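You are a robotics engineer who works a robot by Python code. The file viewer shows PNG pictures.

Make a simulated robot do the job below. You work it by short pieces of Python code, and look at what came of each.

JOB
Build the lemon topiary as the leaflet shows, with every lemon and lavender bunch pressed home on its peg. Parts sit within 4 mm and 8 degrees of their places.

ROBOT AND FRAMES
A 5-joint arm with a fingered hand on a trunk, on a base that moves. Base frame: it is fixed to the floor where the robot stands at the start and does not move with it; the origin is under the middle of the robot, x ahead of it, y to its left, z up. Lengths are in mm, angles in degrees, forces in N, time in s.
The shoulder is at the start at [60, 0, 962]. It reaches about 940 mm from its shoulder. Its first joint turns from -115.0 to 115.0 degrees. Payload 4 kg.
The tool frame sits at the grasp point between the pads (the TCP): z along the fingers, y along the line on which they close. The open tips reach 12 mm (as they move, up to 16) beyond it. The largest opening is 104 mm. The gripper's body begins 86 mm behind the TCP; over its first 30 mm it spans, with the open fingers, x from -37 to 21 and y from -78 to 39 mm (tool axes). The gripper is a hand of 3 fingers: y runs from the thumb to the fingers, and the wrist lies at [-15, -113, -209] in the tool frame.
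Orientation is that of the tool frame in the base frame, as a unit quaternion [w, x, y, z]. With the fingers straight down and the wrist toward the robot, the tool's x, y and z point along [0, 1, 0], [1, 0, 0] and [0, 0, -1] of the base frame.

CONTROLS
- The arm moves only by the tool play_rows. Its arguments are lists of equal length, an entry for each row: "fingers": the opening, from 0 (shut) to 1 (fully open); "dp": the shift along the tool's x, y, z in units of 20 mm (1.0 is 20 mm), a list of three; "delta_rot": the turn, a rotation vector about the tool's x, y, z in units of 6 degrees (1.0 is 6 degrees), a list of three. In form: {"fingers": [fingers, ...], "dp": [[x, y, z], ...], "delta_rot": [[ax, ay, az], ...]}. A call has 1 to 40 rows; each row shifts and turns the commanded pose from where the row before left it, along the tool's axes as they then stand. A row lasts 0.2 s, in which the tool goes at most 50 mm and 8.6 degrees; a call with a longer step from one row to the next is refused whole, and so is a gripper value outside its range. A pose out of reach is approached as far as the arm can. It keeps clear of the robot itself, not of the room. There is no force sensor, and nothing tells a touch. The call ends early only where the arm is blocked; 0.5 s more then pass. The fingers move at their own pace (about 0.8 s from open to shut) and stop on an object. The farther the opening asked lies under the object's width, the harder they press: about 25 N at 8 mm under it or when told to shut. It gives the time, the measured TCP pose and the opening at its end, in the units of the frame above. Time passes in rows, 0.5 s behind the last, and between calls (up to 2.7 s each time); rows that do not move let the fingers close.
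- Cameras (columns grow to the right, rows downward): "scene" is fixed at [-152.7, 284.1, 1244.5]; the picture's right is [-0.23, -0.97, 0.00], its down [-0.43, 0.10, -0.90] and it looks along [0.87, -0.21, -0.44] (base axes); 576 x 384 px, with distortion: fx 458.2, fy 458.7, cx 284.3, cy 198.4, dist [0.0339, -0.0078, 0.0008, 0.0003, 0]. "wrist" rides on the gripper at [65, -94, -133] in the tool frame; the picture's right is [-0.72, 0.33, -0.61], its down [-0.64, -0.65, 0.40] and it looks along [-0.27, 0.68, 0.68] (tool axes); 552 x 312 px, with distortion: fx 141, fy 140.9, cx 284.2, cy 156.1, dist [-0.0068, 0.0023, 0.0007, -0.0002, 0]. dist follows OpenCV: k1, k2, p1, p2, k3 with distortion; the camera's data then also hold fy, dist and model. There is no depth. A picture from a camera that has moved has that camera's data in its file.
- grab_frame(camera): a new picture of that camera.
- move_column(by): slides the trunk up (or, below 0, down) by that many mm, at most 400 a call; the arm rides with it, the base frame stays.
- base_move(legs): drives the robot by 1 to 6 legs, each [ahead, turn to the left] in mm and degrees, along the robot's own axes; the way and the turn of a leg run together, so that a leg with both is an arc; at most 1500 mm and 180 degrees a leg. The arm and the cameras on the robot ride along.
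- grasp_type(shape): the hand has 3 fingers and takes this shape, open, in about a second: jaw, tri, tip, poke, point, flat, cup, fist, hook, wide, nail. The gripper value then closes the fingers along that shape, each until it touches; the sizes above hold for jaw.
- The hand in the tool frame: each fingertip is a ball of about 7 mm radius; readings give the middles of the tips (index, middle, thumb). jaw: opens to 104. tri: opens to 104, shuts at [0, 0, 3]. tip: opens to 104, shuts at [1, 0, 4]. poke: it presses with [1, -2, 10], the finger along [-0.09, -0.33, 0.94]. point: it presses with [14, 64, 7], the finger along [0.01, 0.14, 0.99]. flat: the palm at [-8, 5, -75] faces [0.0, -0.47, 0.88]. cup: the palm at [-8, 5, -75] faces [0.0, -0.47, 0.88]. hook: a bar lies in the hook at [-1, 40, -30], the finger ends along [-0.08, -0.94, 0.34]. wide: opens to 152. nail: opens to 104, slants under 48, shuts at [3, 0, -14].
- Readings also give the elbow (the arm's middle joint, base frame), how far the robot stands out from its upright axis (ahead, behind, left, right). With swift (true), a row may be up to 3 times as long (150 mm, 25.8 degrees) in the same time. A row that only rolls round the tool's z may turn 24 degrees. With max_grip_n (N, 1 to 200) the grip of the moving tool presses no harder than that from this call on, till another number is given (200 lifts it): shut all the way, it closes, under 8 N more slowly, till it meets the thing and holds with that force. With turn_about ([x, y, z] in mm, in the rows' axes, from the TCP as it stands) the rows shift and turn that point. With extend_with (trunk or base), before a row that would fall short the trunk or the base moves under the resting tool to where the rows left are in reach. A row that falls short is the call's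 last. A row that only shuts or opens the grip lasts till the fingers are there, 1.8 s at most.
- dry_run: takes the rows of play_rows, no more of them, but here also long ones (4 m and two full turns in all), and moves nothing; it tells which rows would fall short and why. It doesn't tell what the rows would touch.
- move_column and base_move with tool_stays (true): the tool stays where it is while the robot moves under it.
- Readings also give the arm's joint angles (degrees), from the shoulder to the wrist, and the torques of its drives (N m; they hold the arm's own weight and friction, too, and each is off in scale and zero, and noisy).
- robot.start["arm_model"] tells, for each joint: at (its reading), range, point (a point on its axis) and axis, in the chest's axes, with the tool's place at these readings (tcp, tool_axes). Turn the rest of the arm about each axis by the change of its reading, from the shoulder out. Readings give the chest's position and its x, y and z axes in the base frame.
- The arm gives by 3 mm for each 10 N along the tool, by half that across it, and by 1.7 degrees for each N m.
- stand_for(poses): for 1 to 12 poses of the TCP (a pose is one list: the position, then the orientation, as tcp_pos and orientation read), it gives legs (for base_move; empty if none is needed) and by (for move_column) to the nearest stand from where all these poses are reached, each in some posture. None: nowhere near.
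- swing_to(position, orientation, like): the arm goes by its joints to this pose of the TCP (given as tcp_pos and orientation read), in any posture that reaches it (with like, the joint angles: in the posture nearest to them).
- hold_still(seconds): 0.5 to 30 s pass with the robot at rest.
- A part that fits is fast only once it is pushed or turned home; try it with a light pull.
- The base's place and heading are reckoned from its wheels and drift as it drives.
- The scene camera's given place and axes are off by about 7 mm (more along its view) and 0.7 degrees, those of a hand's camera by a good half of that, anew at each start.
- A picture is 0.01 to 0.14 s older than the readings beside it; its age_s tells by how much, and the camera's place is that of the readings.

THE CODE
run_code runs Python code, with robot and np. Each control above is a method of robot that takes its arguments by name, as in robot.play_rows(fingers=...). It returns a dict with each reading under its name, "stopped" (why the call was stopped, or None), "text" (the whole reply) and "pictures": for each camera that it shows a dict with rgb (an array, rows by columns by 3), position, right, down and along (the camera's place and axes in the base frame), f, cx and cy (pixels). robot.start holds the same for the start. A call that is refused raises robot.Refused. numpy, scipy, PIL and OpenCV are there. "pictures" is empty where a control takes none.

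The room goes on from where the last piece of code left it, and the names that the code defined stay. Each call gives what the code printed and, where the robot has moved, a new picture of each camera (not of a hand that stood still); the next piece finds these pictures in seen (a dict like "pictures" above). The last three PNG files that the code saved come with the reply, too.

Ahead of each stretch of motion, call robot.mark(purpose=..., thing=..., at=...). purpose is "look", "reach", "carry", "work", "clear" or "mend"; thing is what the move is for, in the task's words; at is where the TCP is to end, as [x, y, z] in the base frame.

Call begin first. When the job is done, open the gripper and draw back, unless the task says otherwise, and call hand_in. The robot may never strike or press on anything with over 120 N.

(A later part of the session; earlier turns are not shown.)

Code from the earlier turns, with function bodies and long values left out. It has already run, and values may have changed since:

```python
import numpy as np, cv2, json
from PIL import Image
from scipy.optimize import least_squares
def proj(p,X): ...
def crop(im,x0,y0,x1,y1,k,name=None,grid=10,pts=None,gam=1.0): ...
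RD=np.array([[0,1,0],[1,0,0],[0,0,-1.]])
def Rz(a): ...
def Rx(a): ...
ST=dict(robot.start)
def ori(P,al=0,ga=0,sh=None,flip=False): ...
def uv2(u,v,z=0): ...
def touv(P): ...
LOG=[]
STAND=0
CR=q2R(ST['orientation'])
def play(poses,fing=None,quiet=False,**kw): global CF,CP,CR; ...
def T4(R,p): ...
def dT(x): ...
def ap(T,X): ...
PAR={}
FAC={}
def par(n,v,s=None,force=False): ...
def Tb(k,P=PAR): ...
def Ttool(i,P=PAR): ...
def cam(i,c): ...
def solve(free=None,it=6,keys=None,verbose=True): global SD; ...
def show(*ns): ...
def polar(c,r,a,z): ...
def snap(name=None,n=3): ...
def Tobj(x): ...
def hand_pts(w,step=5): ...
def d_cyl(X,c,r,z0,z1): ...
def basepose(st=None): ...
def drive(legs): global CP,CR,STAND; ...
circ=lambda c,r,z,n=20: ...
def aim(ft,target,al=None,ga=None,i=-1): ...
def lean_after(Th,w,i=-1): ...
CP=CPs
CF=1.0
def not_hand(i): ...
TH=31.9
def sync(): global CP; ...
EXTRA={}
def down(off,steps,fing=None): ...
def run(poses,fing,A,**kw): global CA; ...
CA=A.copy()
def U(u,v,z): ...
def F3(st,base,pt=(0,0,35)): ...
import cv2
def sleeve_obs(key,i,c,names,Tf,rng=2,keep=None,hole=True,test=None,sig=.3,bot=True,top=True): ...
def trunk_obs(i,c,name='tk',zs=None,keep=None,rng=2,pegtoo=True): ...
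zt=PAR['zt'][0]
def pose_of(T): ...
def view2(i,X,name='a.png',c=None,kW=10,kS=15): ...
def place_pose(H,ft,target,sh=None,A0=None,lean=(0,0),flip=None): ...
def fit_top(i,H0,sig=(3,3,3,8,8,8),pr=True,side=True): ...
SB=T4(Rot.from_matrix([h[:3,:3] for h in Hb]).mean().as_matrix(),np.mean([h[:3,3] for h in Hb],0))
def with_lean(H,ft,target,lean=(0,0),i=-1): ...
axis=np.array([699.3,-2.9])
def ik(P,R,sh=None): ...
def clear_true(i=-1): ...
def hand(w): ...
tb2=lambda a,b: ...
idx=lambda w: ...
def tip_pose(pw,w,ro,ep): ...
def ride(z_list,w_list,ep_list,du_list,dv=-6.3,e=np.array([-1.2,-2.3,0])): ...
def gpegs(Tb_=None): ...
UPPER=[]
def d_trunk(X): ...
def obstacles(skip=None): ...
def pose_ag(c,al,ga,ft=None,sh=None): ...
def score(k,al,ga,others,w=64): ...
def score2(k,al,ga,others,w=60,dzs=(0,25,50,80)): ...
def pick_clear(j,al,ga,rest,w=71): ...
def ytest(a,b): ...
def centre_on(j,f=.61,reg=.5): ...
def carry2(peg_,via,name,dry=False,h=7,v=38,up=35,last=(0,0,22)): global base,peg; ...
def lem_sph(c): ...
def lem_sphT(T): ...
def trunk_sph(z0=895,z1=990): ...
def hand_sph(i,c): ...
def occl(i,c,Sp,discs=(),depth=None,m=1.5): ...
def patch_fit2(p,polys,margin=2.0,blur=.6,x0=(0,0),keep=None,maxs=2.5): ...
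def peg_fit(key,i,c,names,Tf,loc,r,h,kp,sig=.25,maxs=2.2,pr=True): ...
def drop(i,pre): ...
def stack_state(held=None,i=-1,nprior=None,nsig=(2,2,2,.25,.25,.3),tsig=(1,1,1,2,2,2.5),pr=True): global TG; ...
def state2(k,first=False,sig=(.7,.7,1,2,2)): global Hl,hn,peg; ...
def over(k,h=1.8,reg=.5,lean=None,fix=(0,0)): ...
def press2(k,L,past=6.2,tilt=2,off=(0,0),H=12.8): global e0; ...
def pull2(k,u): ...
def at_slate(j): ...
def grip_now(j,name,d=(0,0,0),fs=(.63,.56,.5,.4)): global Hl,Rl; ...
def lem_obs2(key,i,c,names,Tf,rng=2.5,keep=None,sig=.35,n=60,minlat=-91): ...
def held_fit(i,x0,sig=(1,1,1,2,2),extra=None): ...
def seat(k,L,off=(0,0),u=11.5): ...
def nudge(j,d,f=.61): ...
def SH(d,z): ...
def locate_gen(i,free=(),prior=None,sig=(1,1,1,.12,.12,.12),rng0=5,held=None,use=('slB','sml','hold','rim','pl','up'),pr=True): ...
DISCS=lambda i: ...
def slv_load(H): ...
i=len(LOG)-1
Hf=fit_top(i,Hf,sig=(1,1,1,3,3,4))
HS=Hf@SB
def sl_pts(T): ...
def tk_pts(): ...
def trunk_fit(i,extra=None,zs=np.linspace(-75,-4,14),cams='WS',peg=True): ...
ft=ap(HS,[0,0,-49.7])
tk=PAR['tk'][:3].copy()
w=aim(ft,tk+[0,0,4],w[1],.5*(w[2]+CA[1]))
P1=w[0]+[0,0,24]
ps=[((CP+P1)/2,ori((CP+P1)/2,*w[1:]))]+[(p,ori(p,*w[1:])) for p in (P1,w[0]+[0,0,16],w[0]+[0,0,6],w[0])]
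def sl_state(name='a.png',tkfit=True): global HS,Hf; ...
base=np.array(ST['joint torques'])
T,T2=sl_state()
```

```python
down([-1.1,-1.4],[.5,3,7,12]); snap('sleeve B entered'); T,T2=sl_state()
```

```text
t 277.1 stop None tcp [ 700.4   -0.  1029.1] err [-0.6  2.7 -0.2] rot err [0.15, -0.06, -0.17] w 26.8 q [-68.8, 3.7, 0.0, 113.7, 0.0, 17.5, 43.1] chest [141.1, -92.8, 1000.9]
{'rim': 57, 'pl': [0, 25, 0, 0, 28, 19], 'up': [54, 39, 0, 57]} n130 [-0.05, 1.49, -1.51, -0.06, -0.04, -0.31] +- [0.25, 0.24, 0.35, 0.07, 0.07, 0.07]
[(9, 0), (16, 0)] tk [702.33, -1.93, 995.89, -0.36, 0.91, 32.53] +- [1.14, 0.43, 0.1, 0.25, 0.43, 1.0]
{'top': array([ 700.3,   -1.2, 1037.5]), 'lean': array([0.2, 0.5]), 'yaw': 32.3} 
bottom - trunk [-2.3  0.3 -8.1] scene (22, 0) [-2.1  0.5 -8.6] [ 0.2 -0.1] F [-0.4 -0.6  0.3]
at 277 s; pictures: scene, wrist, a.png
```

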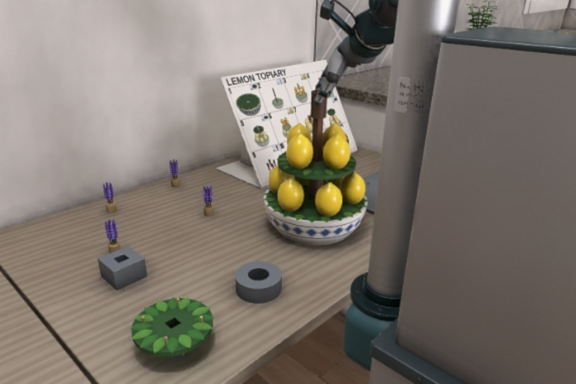

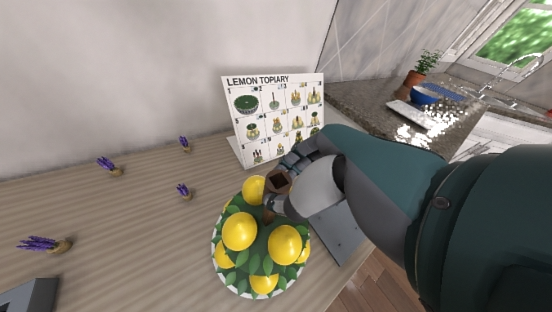

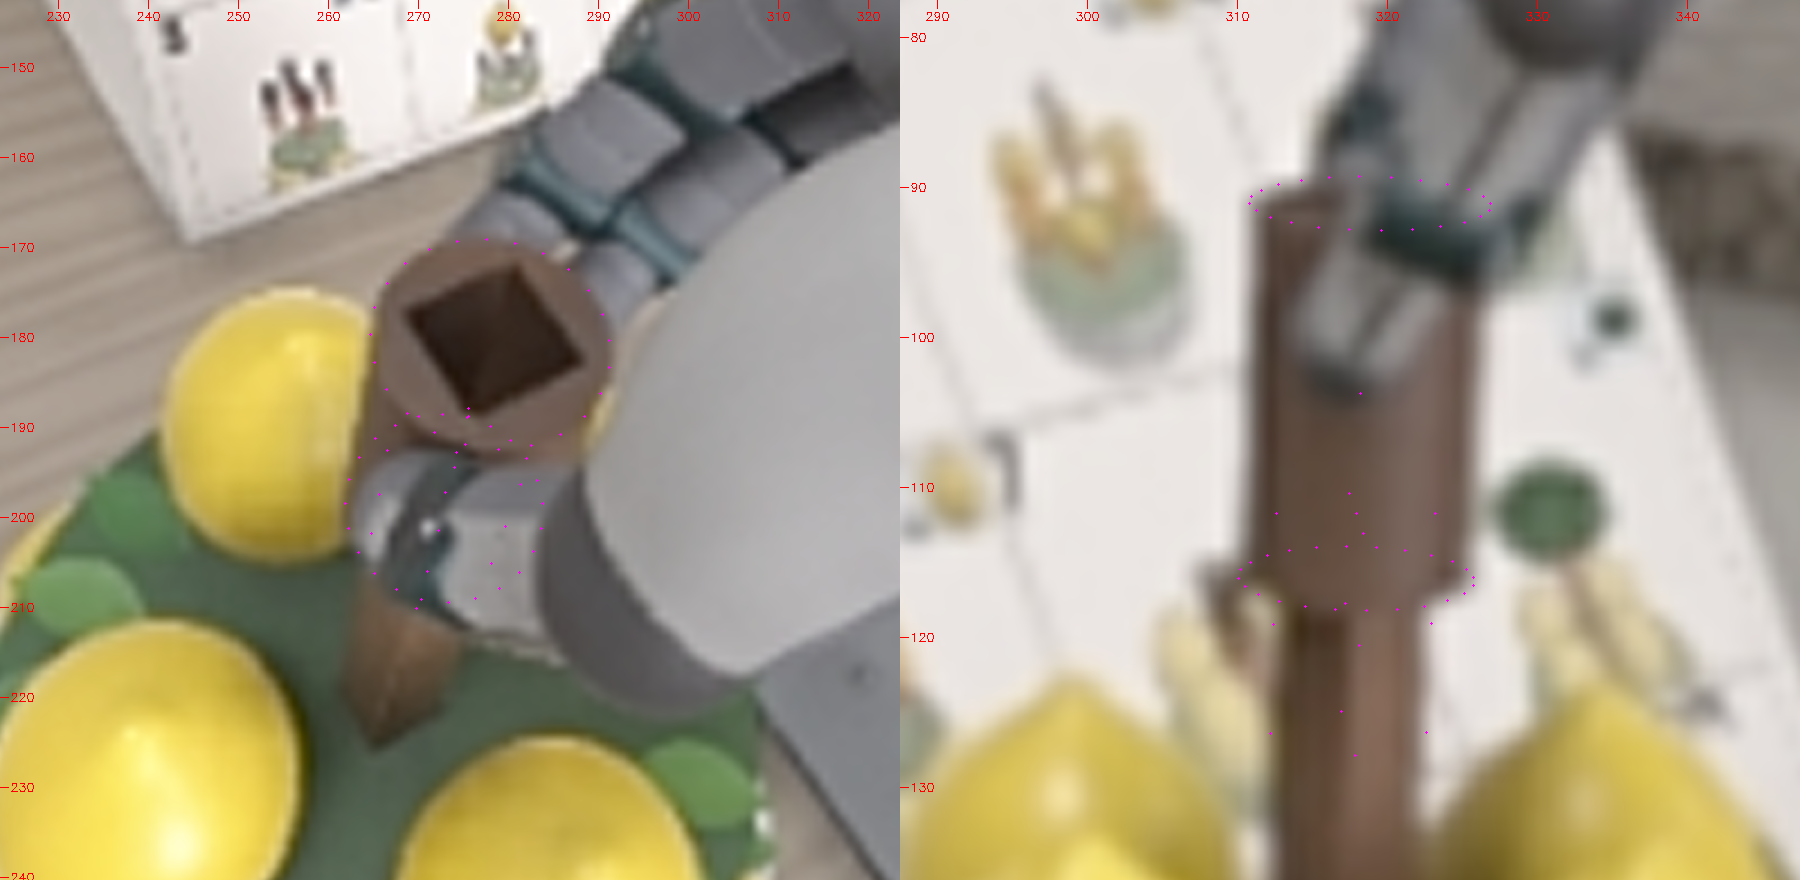

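```python
i=len(LOG)-1; Tt=Ttool(i)
for dz in (50,55,60,65,70,75,80):
    row=[]
    for w in (27,37):
        H=hand_pts(w,3); X=ap(Tt,H[:,:3])+[-.3,-.7,-dz]; d=EXTRA['upper'](X)-H[:,3]; row.append((round(d.min(),1),H[d.argmin()].round().tolist(),round((d_trunk(X)-H[:,3]).min())))
    print(dz,round(T[2,3]-dz),row)
```

```text
50 987 [(np.float64(17.2), [-12.0, 32.0, -6.0, 9.0], 3), (np.float64(15.9), [-12.0, 36.0, -6.0, 9.0], 7)]
55 982 [(np.float64(13.7), [-12.0, 32.0, -6.0, 9.0], 3), (np.float64(12.5), [-12.0, 36.0, -6.0, 9.0], 7)]
60 977 [(np.float64(9.5), [-12.0, 32.0, -6.0, 9.0], 3), (np.float64(8.5), [-12.0, 36.0, -6.0, 9.0], 7)]
65 972 [(np.float64(5.4), [-12.0, 32.0, -6.0, 9.0], 3), (np.float64(4.4), [-12.0, 36.0, -6.0, 9.0], 7)]
70 967 [(np.float64(1.6), [-12.0, 32.0, -6.0, 9.0], 3), (np.float64(0.5), [-12.0, 36.0, -6.0, 9.0], 7)]
75 962 [(np.float64(-1.9), [-12.0, 32.0, -6.0, 9.0], 3), (np.float64(-3.2), [-12.0, 36.0, -6.0, 9.0], 7)]
80 957 [(np.float64(-5.1), [-12.0, 32.0, -6.0, 9.0], 3), (np.float64(-6.5), [-12.0, 36.0, -6.0, 9.0], 7)]
at 277 s; pictures: none, as the robot has not moved
```

```python
P0=CP.copy(); ps=[]
for dz in (6,18,32,46,58,65,67):
    p=P0+np.array([.3,-.3,0])*dz/67-[0,0,dz]; ps.append((p,ori(p,*CA)))
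play(ps); snap('sleeve B low'); i=len(LOG)-1; print('F',F3(ST,base,(0,0,5))[0])
locate_gen(i,prior=PAR['n%d'%(i-1)].copy(),sig=(1,1,1,.1,.1,.1),use=('rim','pl','up'),held=lambda i:slv_load(Ttool(i)@HS),rng0=3)
T=Ttool(i)@HS; print(pose_of(T),clear_true()); view2(i,sl_pts(T),c=ap(T,[0,0,-15]),kW=7,kS=10)
```

```text
t 278.8 stop None tcp [701.4  -2.7 962. ] err [ 0.1  0.3 -0.3] rot err [0.04, -0.1, -0.22] w 26.8 q [-68.7, 8.9, 0.0, 119.3, 0.0, 6.7, 43.0] chest [141.0, -92.7, 1000.9]
F [-0.3  0.9  0. ]
{'rim': 56, 'pl': [0, 25, 0, 0, 28, 17], 'up': [32, 42, 0, 59]} n131 [0.81, 0.49, -0.97, -0.0, -0.02, -0.19] +- [0.17, 0.15, 0.25, 0.07, 0.06, 0.07]
{'top': array([700.2,  -2.5, 969.9]), 'lean': array([0.2, 0.6]), 'yaw': 32.2} {'trunk': 3, 'upper': 3}
at 279 s; pictures: scene, wrist, a.png
```

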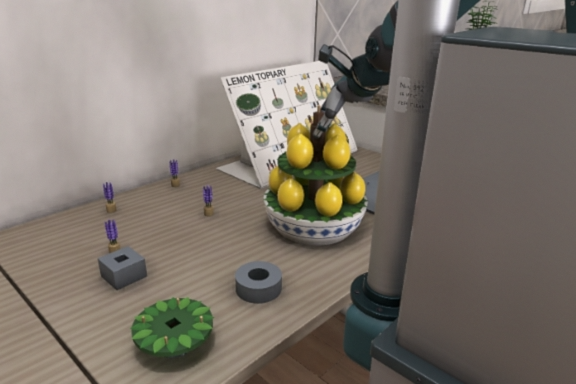

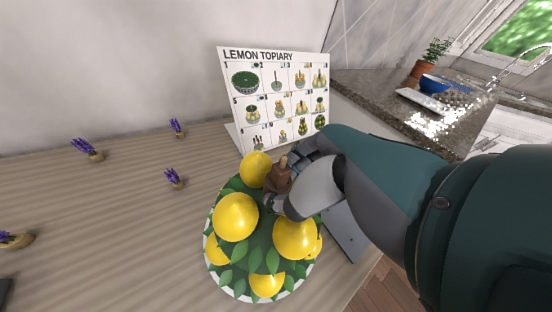

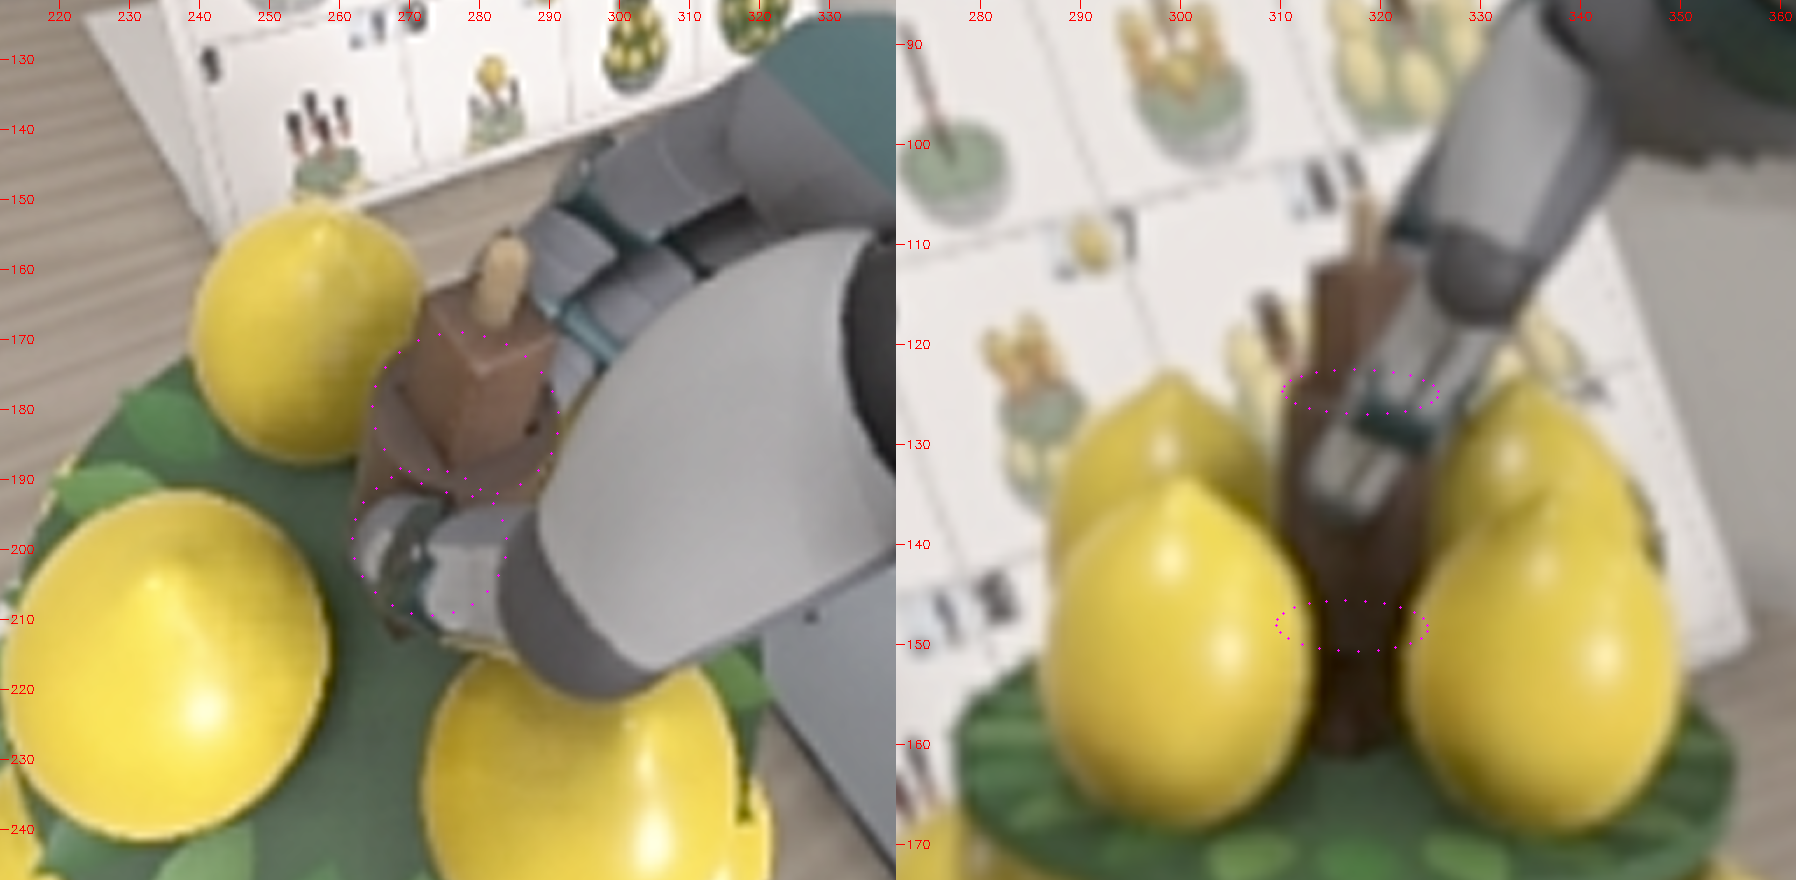

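```python
sel=[]
for i,d in enumerate(LOG):
    p=cam(i,'W'); b=ap(Tb(d['stand']),np.r_[d['st']['chest position'][:2],600]); q=proj(p,b)[0]
    if (b-p['position'])@p['along']>60 and -40<q[0]<590 and -40<q[1]<350: sel.append(i)
print(sel)
ims=[LOG[i]['W']['rgb'] for i in sel[::max(1,len(sel)//6)][:6]]
while len(ims)<6: ims.append(ims[-1])
Image.fromarray(np.vstack([np.hstack(ims[:3]),np.hstack(ims[3:6])])).save('a.png'); print(sel[::max(1,len(sel)//6)][:6])
Image.fromarray(np.vstack([np.hstack([LOG[i]['S']['rgb'] for i in (20,65,68)]),np.hstack([LOG[i]['S']['rgb'] for i in (75,123,131)])])).save('b.png')
print([(i,LOG[i]['st']['stands out'],LOG[i]['st']['joint angles'][0]) for i in (0,5,20,65,75,123,131)])
```

```text
[74, 75, 76, 77, 78]
[74, 75, 76, 77, 78]
[(0, [652.0, 286.0, 326.0, 390.0], 33.4), (5, [645.0, 286.0, 439.0, 326.0], -35.6), (20, [286.0, 286.0, 578.0, 326.0], -81.0), (65, [286.0, 286.0, 807.0, 326.0], -104.0), (75, [286.0, 286.0, 392.0, 326.0], -104.4), (123, [286.0, 286.0, 685.0, 326.0], -97.2), (131, [297.0, 286.0, 554.0, 326.0], -68.7)]
at 279 s; pictures: a.png, b.png
```

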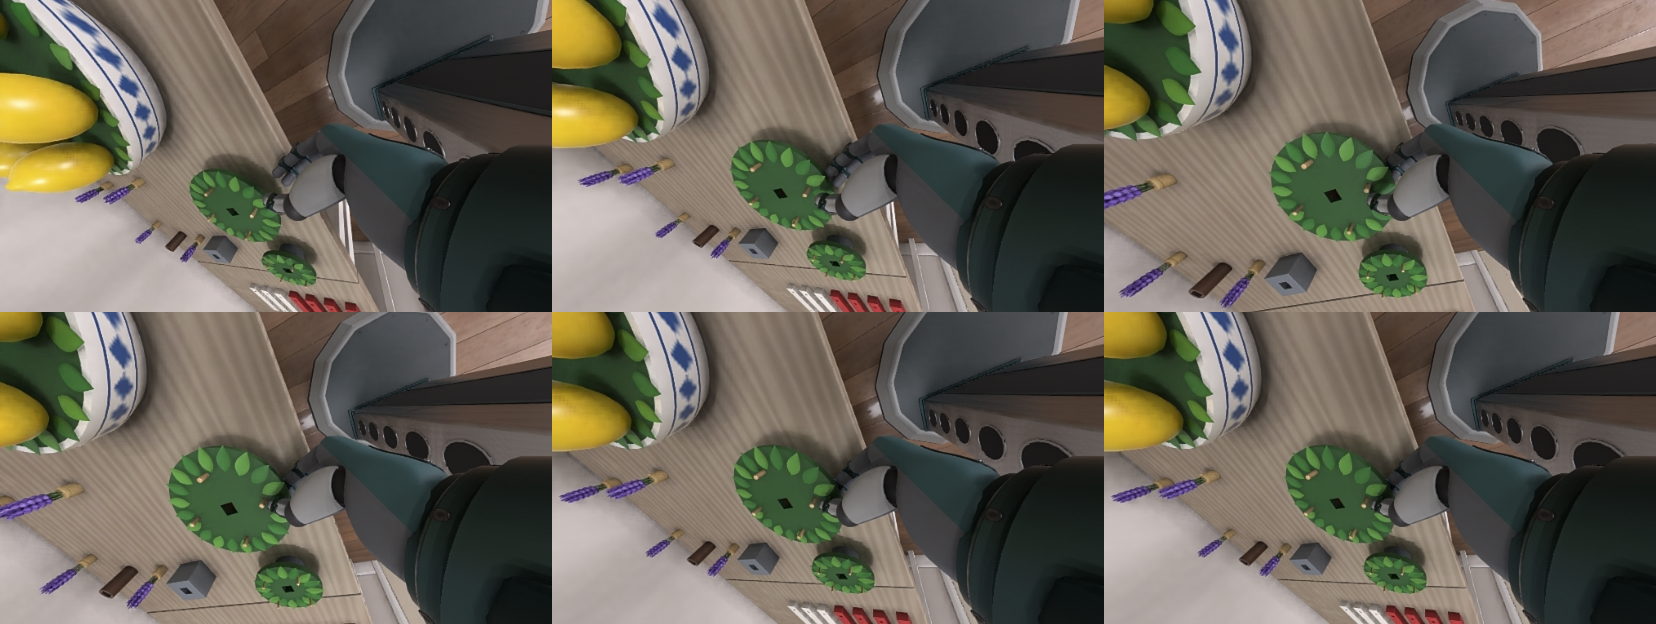

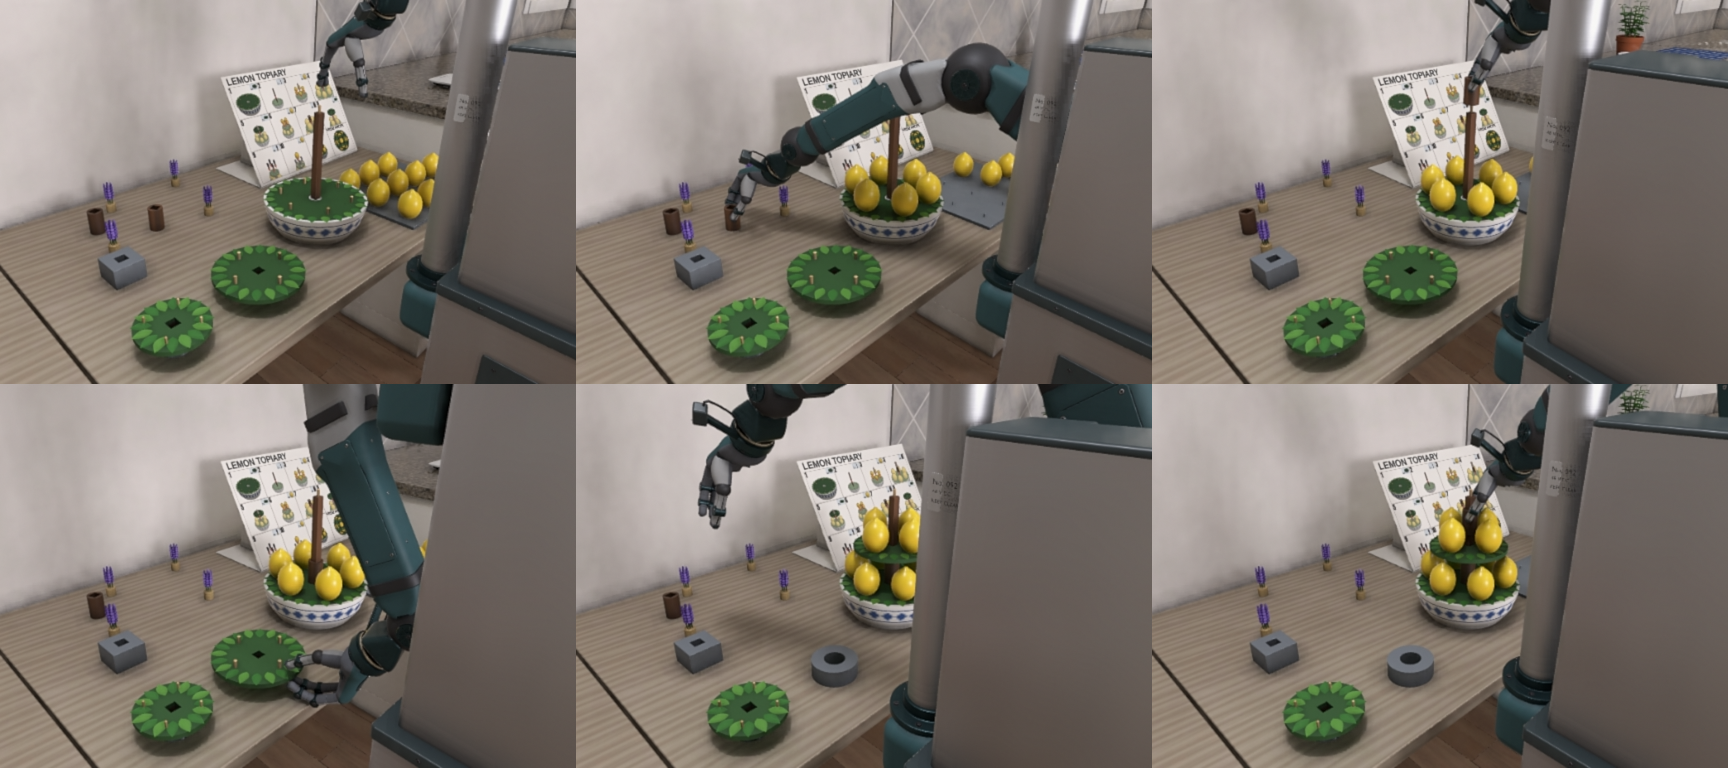

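```python
Image.fromarray(np.hstack([crop(LOG[i]['S'],x0,0,x0+180,384,3,grid=20,gam=.7) for i,x0 in((20,390),(131,335),(123,300))])).save('a.png')
for i in (20,68,131,123,122,75): print(i,touv(ap(Tb(LOG[i]['stand']),LOG[i]['st']['chest position'])[:2]).round(),LOG[i]['st']['chest position'][2],basepose(LOG[i]['st'])[2]-TH)
```

```text
20 [  68. -291.] 961.0 -90.0774214167815
68 [  70. -153.] 961.9 -90.10293766043395
131 [  68. -150.] 1000.9 -89.43364157225597
123 [ 68. -80.] 999.6 -89.54174591536227
122 [  69. -340.] 1360.9 -89.52899963771262
75 [  65. -155.] 1360.5 -90.13147273706673
at 279 s; pictures: a.png
```

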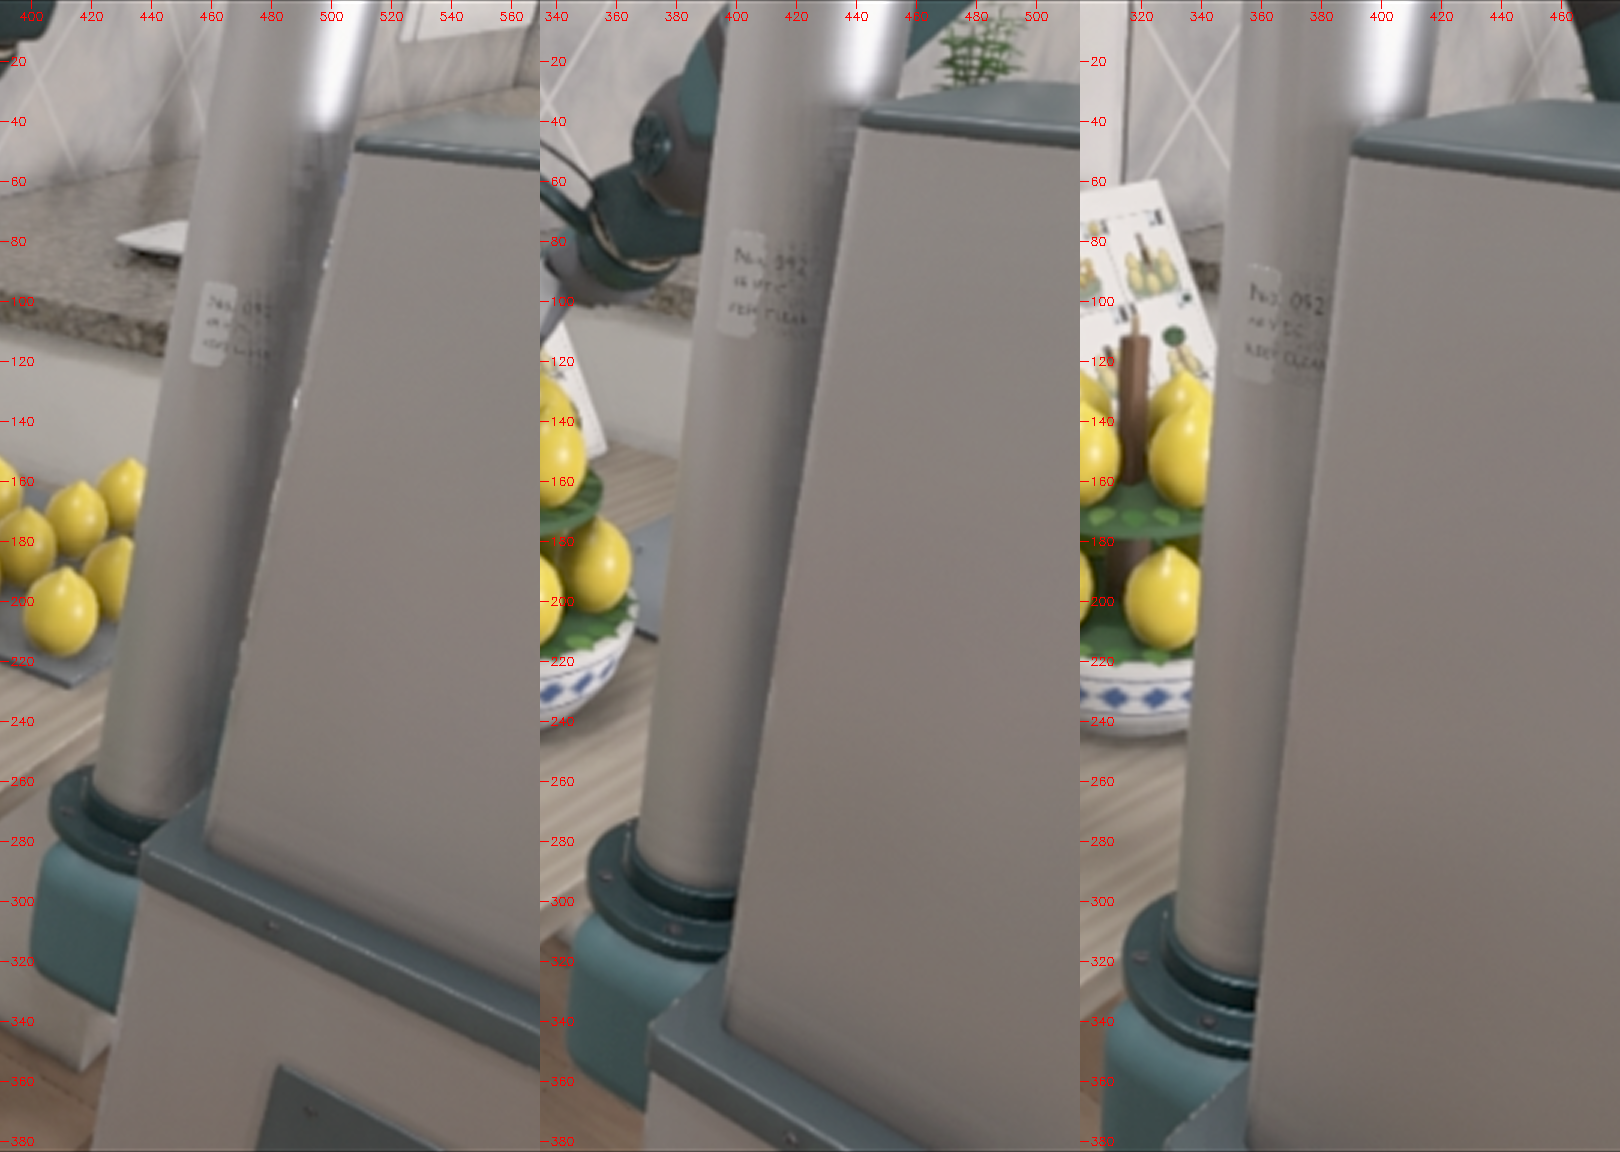

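```python
def Tch(i):
    st=LOG[i]['st']; return Tb(LOG[i]['stand'])@T4(np.array(st['chest axes']).T,st['chest position'])
def tri_body(obs_,fixz=False):
    def f(x):
        o=[]
        for i,uv in obs_:
            y=x.copy()
            if fixz: y[2]=x[2]-LOG[i]['st']['chest position'][2]
            o.append(proj(cam(i,'S'),ap(Tch(i),y))[0]-uv)
        return np.concatenate(o)
    r=least_squares(f,np.array([-50,120,900. if fixz else 0.])); return r.x.round(),r.fun.round(1)
print('flange left',tri_body([(20,(406,268)),(131,(350.5,290)),(123,(314,318))]))
print('tube left foot',tri_body([(20,(421,260)),(131,(367,283)),(123,(332,310))]))
print('box top corner',tri_body([(20,(508,48)),(131,(442,39)),(123,(391,48))]))
print('collar corner',tri_body([(20,(436,283)),(131,(371,342))],True))
print('label',tri_body([(20,(463,101)),(131,(403,87)),(123,(360,98))]))
```

```text
flange left (array([ -82.,  208., -107.]), array([ 1.1,  2.2, -0.4, -0.6, -0.4, -1.1]))
tube left foot (array([-72., 192., -92.]), array([ 1.1,  3.4, -0.1, -1.5, -0.8, -1.2]))
box top corner (array([-116.,  125.,  199.]), array([-4.1, 16.6,  0.2, -6.3,  2.6, -5.6]))
collar corner (array([-142.,  138.,  898.]), array([ 0.8,  0.9, -0.7, -0.8]))
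label (array([-75., 175., 145.]), array([-0.2,  1. , -0.2, -1.7,  0.3,  0.7]))
at 279 s; pictures: none, as the robot has not moved
```

```python
best=[]
for i in range(len(LOG)):
    p=cam(i,'W')
    for n in 'ABCD':
        c=np.r_[PAR['lav'+n][:2],zt+37]; q=proj(p,c)[0]; z=(c-p['position'])@p['along']
        if z>40 and 25<q[0]<525 and 25<q[1]<290 and not_hand(i)(proj(p,c+np.outer([-30,0,30],[0,0,1])),None).all():
            L=np.linalg.norm(np.diff(proj(p,c+np.outer([-37,37],[0,0,1])),axis=0)); best.append((round(np.linalg.norm(c-p['position'])),round(L),i,n))
best.sort(); print(best[:14])
def lav_pts(c,z0=None):
    z0=zt if z0 is None else z0
    return np.vstack([circ(c,10,z0,16),circ(c,10,z0+18,16),circ(c,12,z0+74,12)])
ims=[]
for _,_,i,n in [b for b in best if b[1]>30][:8]:
    p=cam(i,'W'); q=proj(p,np.r_[PAR['lav'+n][:2],zt+37])[0].astype(int); ims.append(crop(p,q[0]-38,q[1]-38,q[0]+38,q[1]+38,6,pts=proj(p,lav_pts(PAR['lav'+n])),gam=.7))
Image.fromarray(np.vstack([np.hstack(ims[:4]),np.hstack(ims[4:8])])).save('a.png')
p=cam(122,'S'); Image.fromarray(np.hstack([crop(p,int(q[0])-15,int(q[1])-24,int(q[0])+15,int(q[1])+24,14,pts=proj(p,lav_pts(PAR['lav'+n])),gam=.7) for n in 'ABCD' for q in [proj(p,np.r_[PAR['lav'+n][:2],zt+37])[0]]])).save('b.png')
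```

```text
[(190, 49, 65, 'C'), (190, 50, 64, 'C'), (191, 50, 63, 'C'), (282, 26, 48, 'A'), (282, 34, 63, 'D'), (282, 34, 64, 'D'), (282, 34, 65, 'D'), (284, 26, 49, 'A'), (289, 25, 47, 'A'), (300, 23, 46, 'A'), (300, 37, 42, 'A'), (302, 36, 43, 'A'), (307, 34, 41, 'A'), (319, 31, 40, 'A')]
at 279 s; pictures: a.png, b.png
```

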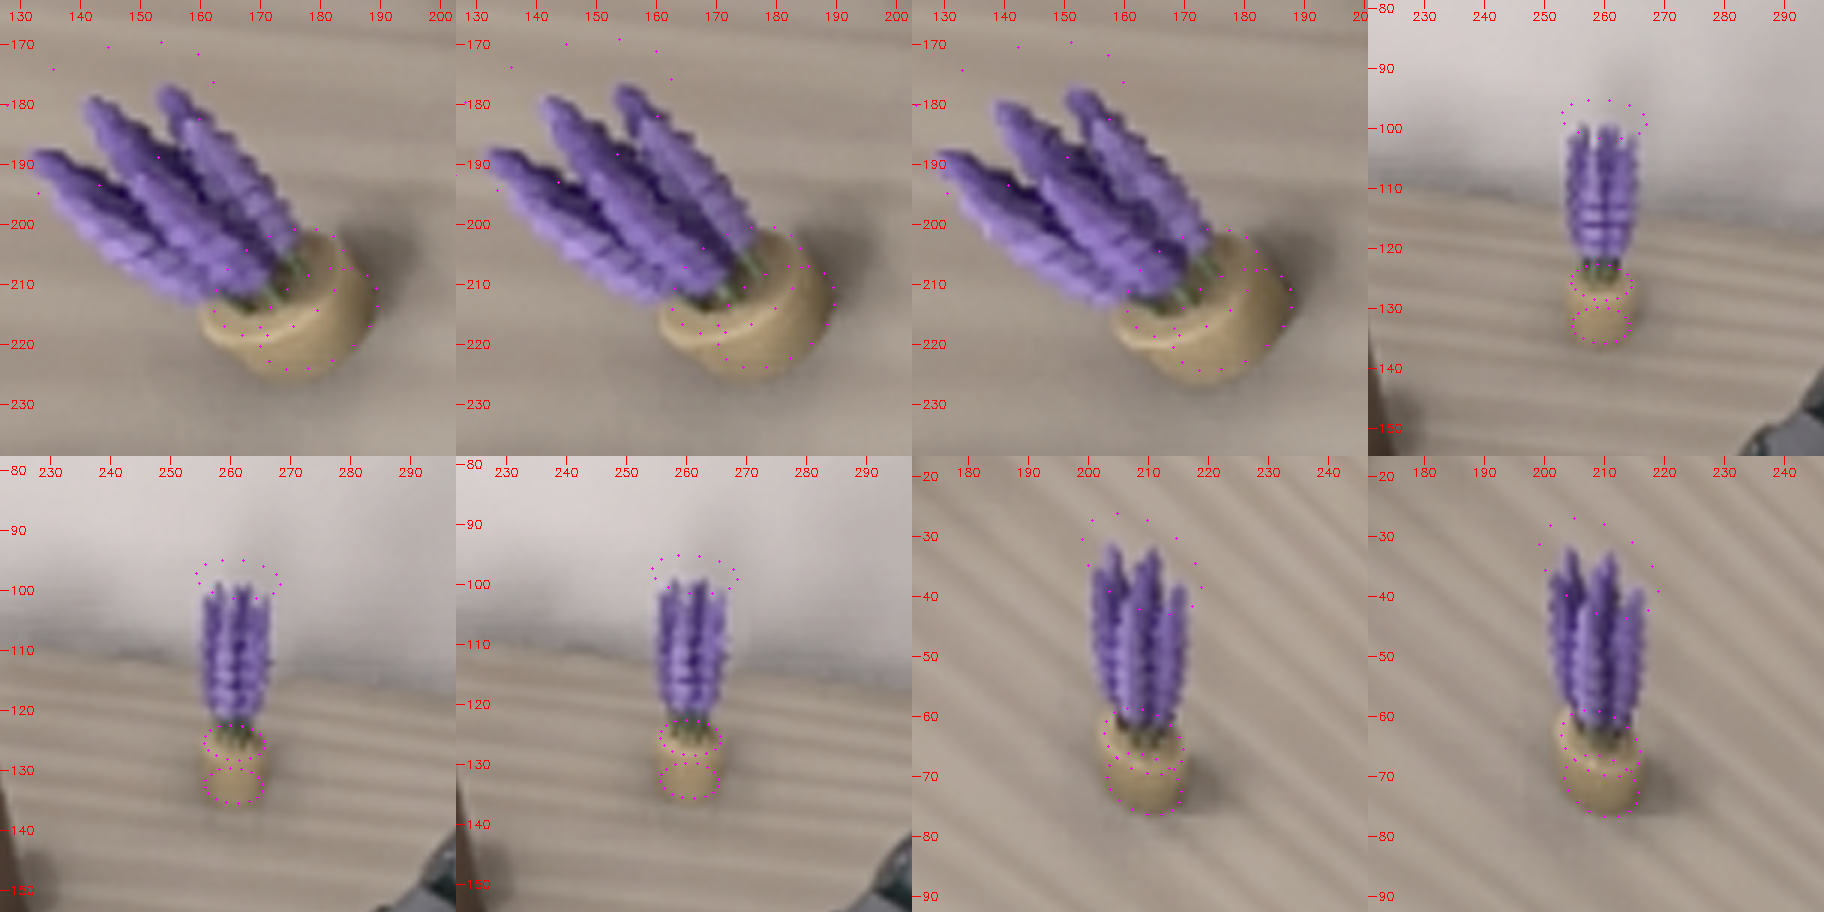

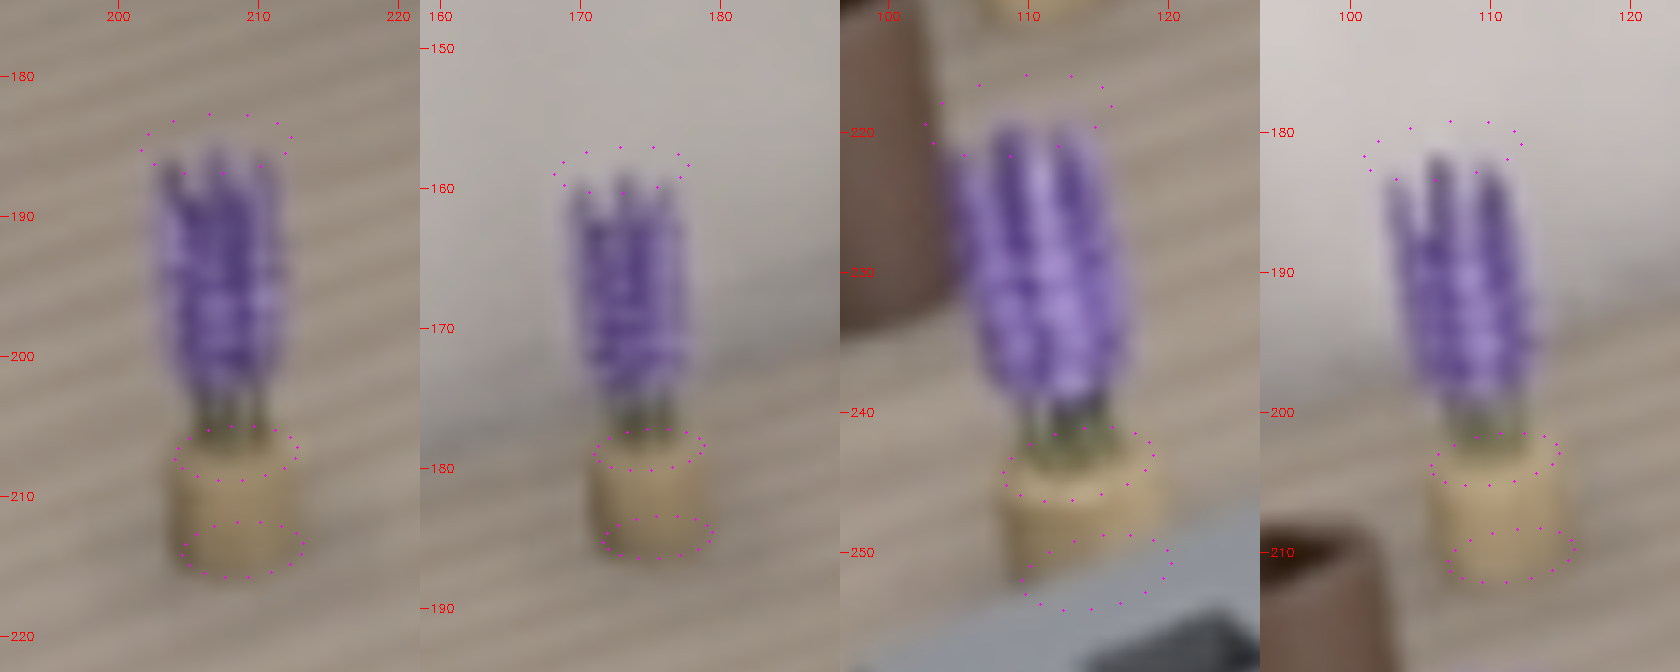

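```python
ZS=944+36.   # expected top of the small tier
SPG=polar(axis,42.2,TH+45+90*np.arange(4),ZS)
FTL=np.array([-2.,1.,4.])
def reach_eval(us,vs,z):
    sh=U(us,vs,z); out={}
    for n in 'ABCD':
        P,R=pose_ag(np.r_[PAR['lav'+n][:2],zt+10.5],0,0,ft=FTL,sh=sh); out[n]=ik(P,R,sh)['d']
    q=[ik(*pose_ag(c+[0,0,dz],0,0,ft=FTL,sh=sh),sh) for c in SPG for dz in (10,50,95)]+[ik(*pose_ag(np.r_[axis,1031+dz],0,0,sh=sh),sh) for dz in (0,70)]
    out.update(q2=min(x['q2'] for x in q),q4=max(x['q4'] for x in q),r=min(x['r'] for x in q),dmin=min(x['d'] for x in q))
    d=axis-ap(Tb(STAND),sh)[:2]; out['az']=round(np.degrees(np.arctan2(d[1],d[0]))-TH); return out
for us in (170,190,210):
    for vs in (-200,-260,-320):
        for z in (1000,1060): print(us,vs,z,reach_eval(us,vs,z))
print(ik(CP,CR),ST['joint angles'])
```

```text
170 -200 1000 {'A': 518, 'B': 713, 'C': 547, 'D': 698, 'q2': -15, 'q4': 129, 'r': 303, 'dmin': 365, 'az': -22}
170 -200 1060 {'A': 526, 'B': 719, 'C': 554, 'D': 704, 'q2': -12, 'q4': 135, 'r': 303, 'dmin': 335, 'az': -22}
170 -260 1000 {'A': 517, 'B': 709, 'C': 567, 'D': 708, 'q2': -18, 'q4': 132, 'r': 286, 'dmin': 351, 'az': -15}
170 -260 1060 {'A': 525, 'B': 715, 'C': 574, 'D': 714, 'q2': -15, 'q4': 138, 'r': 286, 'dmin': 320, 'az': -15}
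170 -320 1000 {'A': 522, 'B': 710, 'C': 591, 'D': 723, 'q2': -19, 'q4': 133, 'r': 278, 'dmin': 345, 'az': -7}
170 -320 1060 {'A': 530, 'B': 716, 'C': 598, 'D': 728, 'q2': -17, 'q4': 139, 'r': 278, 'dmin': 313, 'az': -7}
190 -200 1000 {'A': 498, 'B': 693, 'C': 528, 'D': 678, 'q2': -18, 'q4': 132, 'r': 284, 'dmin': 349, 'az': -23}
190 -200 1060 {'A': 506, 'B': 699, 'C': 536, 'D': 684, 'q2': -16, 'q4': 138, 'r': 284, 'dmin': 318, 'az': -23}
190 -260 1000 {'A': 497, 'B': 690, 'C': 548, 'D': 689, 'q2': -21, 'q4': 135, 'r': 267, 'dmin': 335, 'az': -16}
190 -260 1060 {'A': 506, 'B': 695, 'C': 556, 'D': 695, 'q2': -19, 'q4': 141, 'r': 267, 'dmin': 303, 'az': -16}
190 -320 1000 {'A': 502, 'B': 691, 'C': 573, 'D': 704, 'q2': -23, 'q4': 136, 'r': 258, 'dmin': 329, 'az': -7}
190 -320 1060 {'A': 510, 'B': 696, 'C': 580, 'D': 709, 'q2': -20, 'q4': 142, 'r': 258, 'dmin': 295, 'az': -7}
210 -200 1000 {'A': 478, 'B': 673, 'C': 509, 'D': 658, 'q2': -21, 'q4': 135, 'r': 265, 'dmin': 334, 'az': -24}
210 -200 1060 {'A': 487, 'B': 679, 'C': 517, 'D': 664, 'q2': -19, 'q4': 141, 'r': 265, 'dmin': 301, 'az': -24}
210 -260 1000 {'A': 477, 'B': 670, 'C': 530, 'D': 669, 'q2': -25, 'q4': 138, 'r': 247, 'dmin': 320, 'az': -16}
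210 -260 1060 {'A': 486, 'B': 676, 'C': 538, 'D': 675, 'q2': -23, 'q4': 144, 'r': 247, 'dmin': 286, 'az': -16}
210 -320 1000 {'A': 483, 'B': 671, 'C': 556, 'D': 684, 'q2': -26, 'q4': 139, 'r': 238, 'dmin': 313, 'az': -8}
210 -320 1060 {'A': 491, 'B': 677, 'C': 563, 'D': 690, 'q2': -24, 'q4': 145, 'r': 238, 'dmin': 278, 'az': -8}
{'q1': 69, 'q2': 9, 'q4': 120, 'q6': 7, 'r': 390, 'd': 414} [-68.7, 8.9, 0.0, 119.3, 0.0, 6.7, 43.0]
at 279 s; pictures: none, as the robot has not moved
```

```python
def d_lav(X,c): return np.minimum(d_cyl(X,c,12,c[2],c[2]+18),d_cyl(X,c,11.5,c[2]+25,c[2]+70))
def lav_score(k,R,w=30,hz=10.5):
    H=hand_pts(w,3); H=H[H[:,2]>-125]; P=SPG[k]+[0,0,hz]-R@FTL; out=[]
    for dz in (0,12,25):
        X=H[:,:3]@R.T+P+[0,0,dz]; out.append([(d_trunk(X)-H[:,3]).min()]+[(d_lav(X,SPG[(k+s)%4])-H[:,3]).min() for s in (1,-1,2)])
    return np.min(out,0).round().astype(int).tolist()
print('pegs: 0 far-left, 1 near-left, 2 near-right, 3 far-right;  [trunk, next, previous, opposite]')
for psi in range(-50,51,10): print(psi,[lav_score(k,Rz(TH+psi)@RD) for k in range(4)])
for a,b,r in hand(30)[:15]: print(a.round(0),b.round(0),r)
```

```text
pegs: 0 far-left, 1 near-left, 2 near-right, 3 far-right;  [trunk, next, previous, opposite]
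-50 [[21, 24, 8, 49], [-1, 8, 15, 23], [26, 15, 10, 57], [-1, 10, 24, 22]]
-40 [[25, 17, 16, 52], [-4, 16, 10, 20], [22, 10, 16, 53], [-2, 16, 17, 21]]
-30 [[27, 10, 21, 54], [-8, 21, 6, 19], [18, 6, 22, 48], [0, 22, 10, 22]]
-20 [[24, 4, 26, 54], [-4, 26, 4, 21], [14, 4, 28, 44], [4, 28, 4, 25]]
-10 [[20, -1, 29, 48], [0, 29, 3, 26], [10, 3, 35, 40], [8, 35, -1, 29]]
0 [[16, -4, 32, 41], [4, 32, -3, 32], [6, -3, 32, 35], [12, 32, -4, 34]]
10 [[11, -3, 35, 35], [9, 35, -6, 39], [1, -6, 28, 31], [16, 28, -3, 40]]
20 [[7, 0, 36, 29], [13, 36, -4, 43], [-2, -4, 23, 29], [20, 23, 0, 46]]
30 [[3, 5, 30, 25], [17, 30, 1, 45], [-4, 1, 19, 28], [24, 19, 5, 53]]
40 [[-1, 10, 24, 22], [21, 24, 8, 49], [-1, 8, 15, 23], [26, 15, 10, 57]]
50 [[-2, 16, 17, 21], [25, 17, 16, 52], [-4, 16, 10, 20], [22, 10, 16, 53]]
[ 6. 22.  4.] [ 6. 29. -6.] 7
[ 6. 29. -6.] [ 6. 29. -6.] 9
[ 6. 29. -6.] [  7.  35. -30.] 8.5
[  7.  35. -30.] [  7.  35. -30.] 10
[  7.  35. -30.] [ 12.  22. -71.] 9
[-12.  22.   4.] [-12.  33.  -6.] 7
[-12.  33.  -6.] [-12.  33.  -6.] 9
[-12.  33.  -6.] [-11.  44. -30.] 8.5
[-11.  44. -30.] [-11.  44. -30.] 10
[-11.  44. -30.] [ -8.  31. -71.] 9
[  0. -22.   4.] [  0. -28. -11.] 7.7
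[  0. -28. -11.] [  0. -28. -11.] 10
[  0. -28. -11.] [  0. -39. -48.] 8
[  0. -39. -48.] [  0. -39. -48.] 12
[  2. -36. -62.] [  3. -33. -92.] 15
at 279 s; pictures: none, as the robot has not moved
```

```python
def lav_true(k,al,sh,w=30,hz=10.5):
    P,R=pose_ag(SPG[k]+[0,0,hz],al,0,ft=FTL,sh=sh); Rw=Tb(STAND)[:3,:3]@R; q=[ik(P+[0,0,dz],R,sh) for dz in (0,40)]
    return lav_score(k,Rw,w)[:3],min(x['q2'] for x in q),max(x['q4'] for x in q)
for us,vs,z in((198,-190,1020),(195,-240,1020)):
    sh=U(us,vs,z); print(us,vs,z,{n:[ik(*pose_ag(np.r_[PAR['lav'+n][:2],zt+10.5],al,0,ft=FTL,sh=sh),sh)['d'] for al in (-15,0,15)] for n in 'BD'},[ (al,ga,ik(*pose_ag(np.r_[axis,1031+30],al,ga,sh=sh),sh)['q2']) for al,ga in((0,0),(-15,0),(-10,10))])
    for al in range(-24,25,6): print(al,[lav_true(k,al,sh) for k in range(4)])
```

```text
198 -190 1020 {'B': [680, 687, 672], 'D': [663, 670, 655]} [(0, 0, -11), (-15, 0, -12), (-10, 10, -6)]
-24 [([12, -1, 40], -9, 131), ([9, 39, -1], -19, 140), ([-2, -4, 7], -14, 136), ([7, 4, 4], -5, 127)]
-18 [([15, 1, 37], -8, 128), ([6, 36, -5], -18, 137), ([5, -5, 17], -13, 133), ([6, 15, 6], -4, 124)]
-12 [([18, 3, 34], -7, 127), ([3, 33, -3], -17, 136), ([10, 1, 19], -12, 132), ([4, 21, 7], -3, 123)]
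-6 [([21, 4, 30], -6, 126), ([-1, 29, 3], -16, 135), ([16, 2, 20], -11, 131), ([3, 22, 8], -3, 122)]
0 [([24, 5, 26], -6, 126), ([-6, 24, 4], -16, 135), ([19, 7, 21], -11, 131), ([0, 23, 9], -3, 122)]
6 [([28, 6, 17], -7, 127), ([-7, 16, 10], -17, 136), ([22, 14, 22], -12, 132), ([-2, 25, 9], -3, 123)]
12 [([26, 4, 7], -8, 128), ([-3, 5, 17], -18, 138), ([26, 20, 22], -13, 133), ([-2, 24, 7], -4, 124)]
18 [([23, 1, -2], -9, 131), ([-1, -3, 22], -19, 140), ([25, 25, 20], -14, 136), ([-2, 22, 5], -5, 127)]
24 [([21, -3, -7], -11, 134), ([-1, -8, 25], -21, 143), ([23, 27, 18], -16, 139), ([-1, 20, 2], -7, 130)]
195 -240 1020 {'B': [679, 687, 672], 'D': [674, 681, 666]} [(0, 0, -14), (-15, 0, -15), (-10, 10, -8)]
-24 [([9, -5, 40], -11, 133), ([12, 40, 4], -22, 142), ([-5, -1, 2], -18, 139), ([10, 0, 0], -8, 130)]
-18 [([12, -3, 40], -10, 130), ([9, 39, -3], -20, 140), ([2, -5, 13], -17, 136), ([8, 11, 2], -7, 127)]
-12 [([15, -1, 36], -9, 129), ([5, 35, -5], -19, 138), ([7, -3, 23], -16, 135), ([7, 22, 3], -6, 126)]
-6 [([19, 1, 33], -8, 128), ([2, 32, 0], -19, 137), ([13, 2, 24], -15, 134), ([5, 26, 5], -5, 125)]
0 [([22, 2, 27], -8, 128), ([-3, 27, 3], -19, 137), ([17, 5, 25], -15, 134), ([3, 27, 6], -5, 125)]
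6 [([25, 2, 18], -9, 129), ([-8, 18, 7], -19, 138), ([20, 11, 26], -16, 135), ([0, 28, 6], -6, 126)]
12 [([28, 1, 10], -10, 130), ([-6, 9, 14], -20, 140), ([23, 18, 25], -17, 137), ([-2, 27, 4], -7, 127)]
18 [([25, -2, 0], -11, 133), ([-2, -1, 19], -22, 142), ([26, 22, 23], -18, 139), ([-2, 24, 1], -8, 130)]
24 [([23, -6, -7], -13, 136), ([-1, -7, 23], -24, 145), ([25, 25, 21], -20, 142), ([-2, 22, -2], -10, 133)]
at 279 s; pictures: none, as the robot has not moved
```

```python
foot=np.array([np.r_[uv2(55+326*np.cos(a),280+290*np.sin(a)),z] for a in np.radians(np.arange(0,360,10)) for z in (0,)])
sc=[]
for i in range(len(LOG)):
    p=cam(i,'W'); X=foot[:19]; z=(X-p['position'])@p['along']; q=proj(p,X); ok=(z>100)&(q[:,0]>0)&(q[:,0]<552)&(q[:,1]>0)&(q[:,1]<312)&not_hand(i)(q,None)
    sc.append((int(ok.sum()),i))
sc.sort(reverse=True); print(sc[:25])
def fp(i):
    p=cam(i,'W'); X=foot[(foot-p['position'])@p['along']>100]; return crop(p,0,0,552,312,2,pts=proj(p,X),gam=.7,grid=0)
pick=[]
for n,i in sc:
    if all(abs(i-j)>4 for j in pick): pick.append(i)
    if len(pick)==4: break
print(pick); Image.fromarray(np.vstack([np.hstack([fp(i) for i in pick[:2]]),np.hstack([fp(i) for i in pick[2:]])])).save('a.png')
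```

```text
Traceback (most recent call last):
  File "code241", line 4, in <module>
    p=cam(i,'W'); X=foot[:19]; z=(X-p['position'])@p['along']; q=proj(p,X); ok=(z>100)&(q[:,0]>0)&(q[:,0]<552)&(q[:,1]>0)&(q[:,1]<312)&not_hand(i)(q,None)
                                  ~^~~~~~~~~~~~~~
ValueError: operands could not be broadcast together with shapes (19,4) (3,)
at 279 s; pictures: none, as the robot has not moved
```

```python
foot=np.array([np.r_[uv2(55+326*np.cos(a),280+290*np.sin(a))[:2],0.] for a in np.radians(np.arange(0,360,10))])
sc=[]
for i in range(len(LOG)):
    p=cam(i,'W'); X=foot[:19]; z=(X-p['position'])@p['along']; q=proj(p,X); ok=(z>100)&(q[:,0]>0)&(q[:,0]<552)&(q[:,1]>0)&(q[:,1]<312)&not_hand(i)(q,None)
    sc.append((int(ok.sum()),i))
sc.sort(reverse=True); print(sc[:25])
def fp(i):
    p=cam(i,'W'); X=foot[(foot-p['position'])@p['along']>100]; o=crop(p,0,0,552,312,2,gam=.7,grid=0)
    for u,v in proj(p,X):
        if abs(u)<2000 and abs(v)<2000: cv2.circle(o,(int(2*u),int(2*v)),3,(255,0,255),-1)
    return o
pick=[]
for n,i in sc:
    if all(abs(i-j)>4 for j in pick): pick.append(i)
    if len(pick)==4: break
print(pick); Image.fromarray(np.vstack([np.hstack([fp(i) for i in pick[:2]]),np.hstack([fp(i) for i in pick[2:]])])).save('a.png')
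```

```text
[(8, 82), (7, 11), (5, 49), (5, 48), (5, 47), (5, 46), (4, 105), (4, 104), (4, 103), (4, 102), (4, 101), (4, 89), (4, 9), (3, 121), (3, 120), (3, 119), (3, 118), (3, 117), (3, 90), (3, 83), (3, 79), (3, 8), (3, 7), (3, 3), (2, 78)]
[82, 11, 49, 105]
at 279 s; pictures: none, as the robot has not moved
```

```python
Image.open('a.png').resize((1900,1074)).save('b.png')
```

```text
at 279 s; pictures: b.png
```

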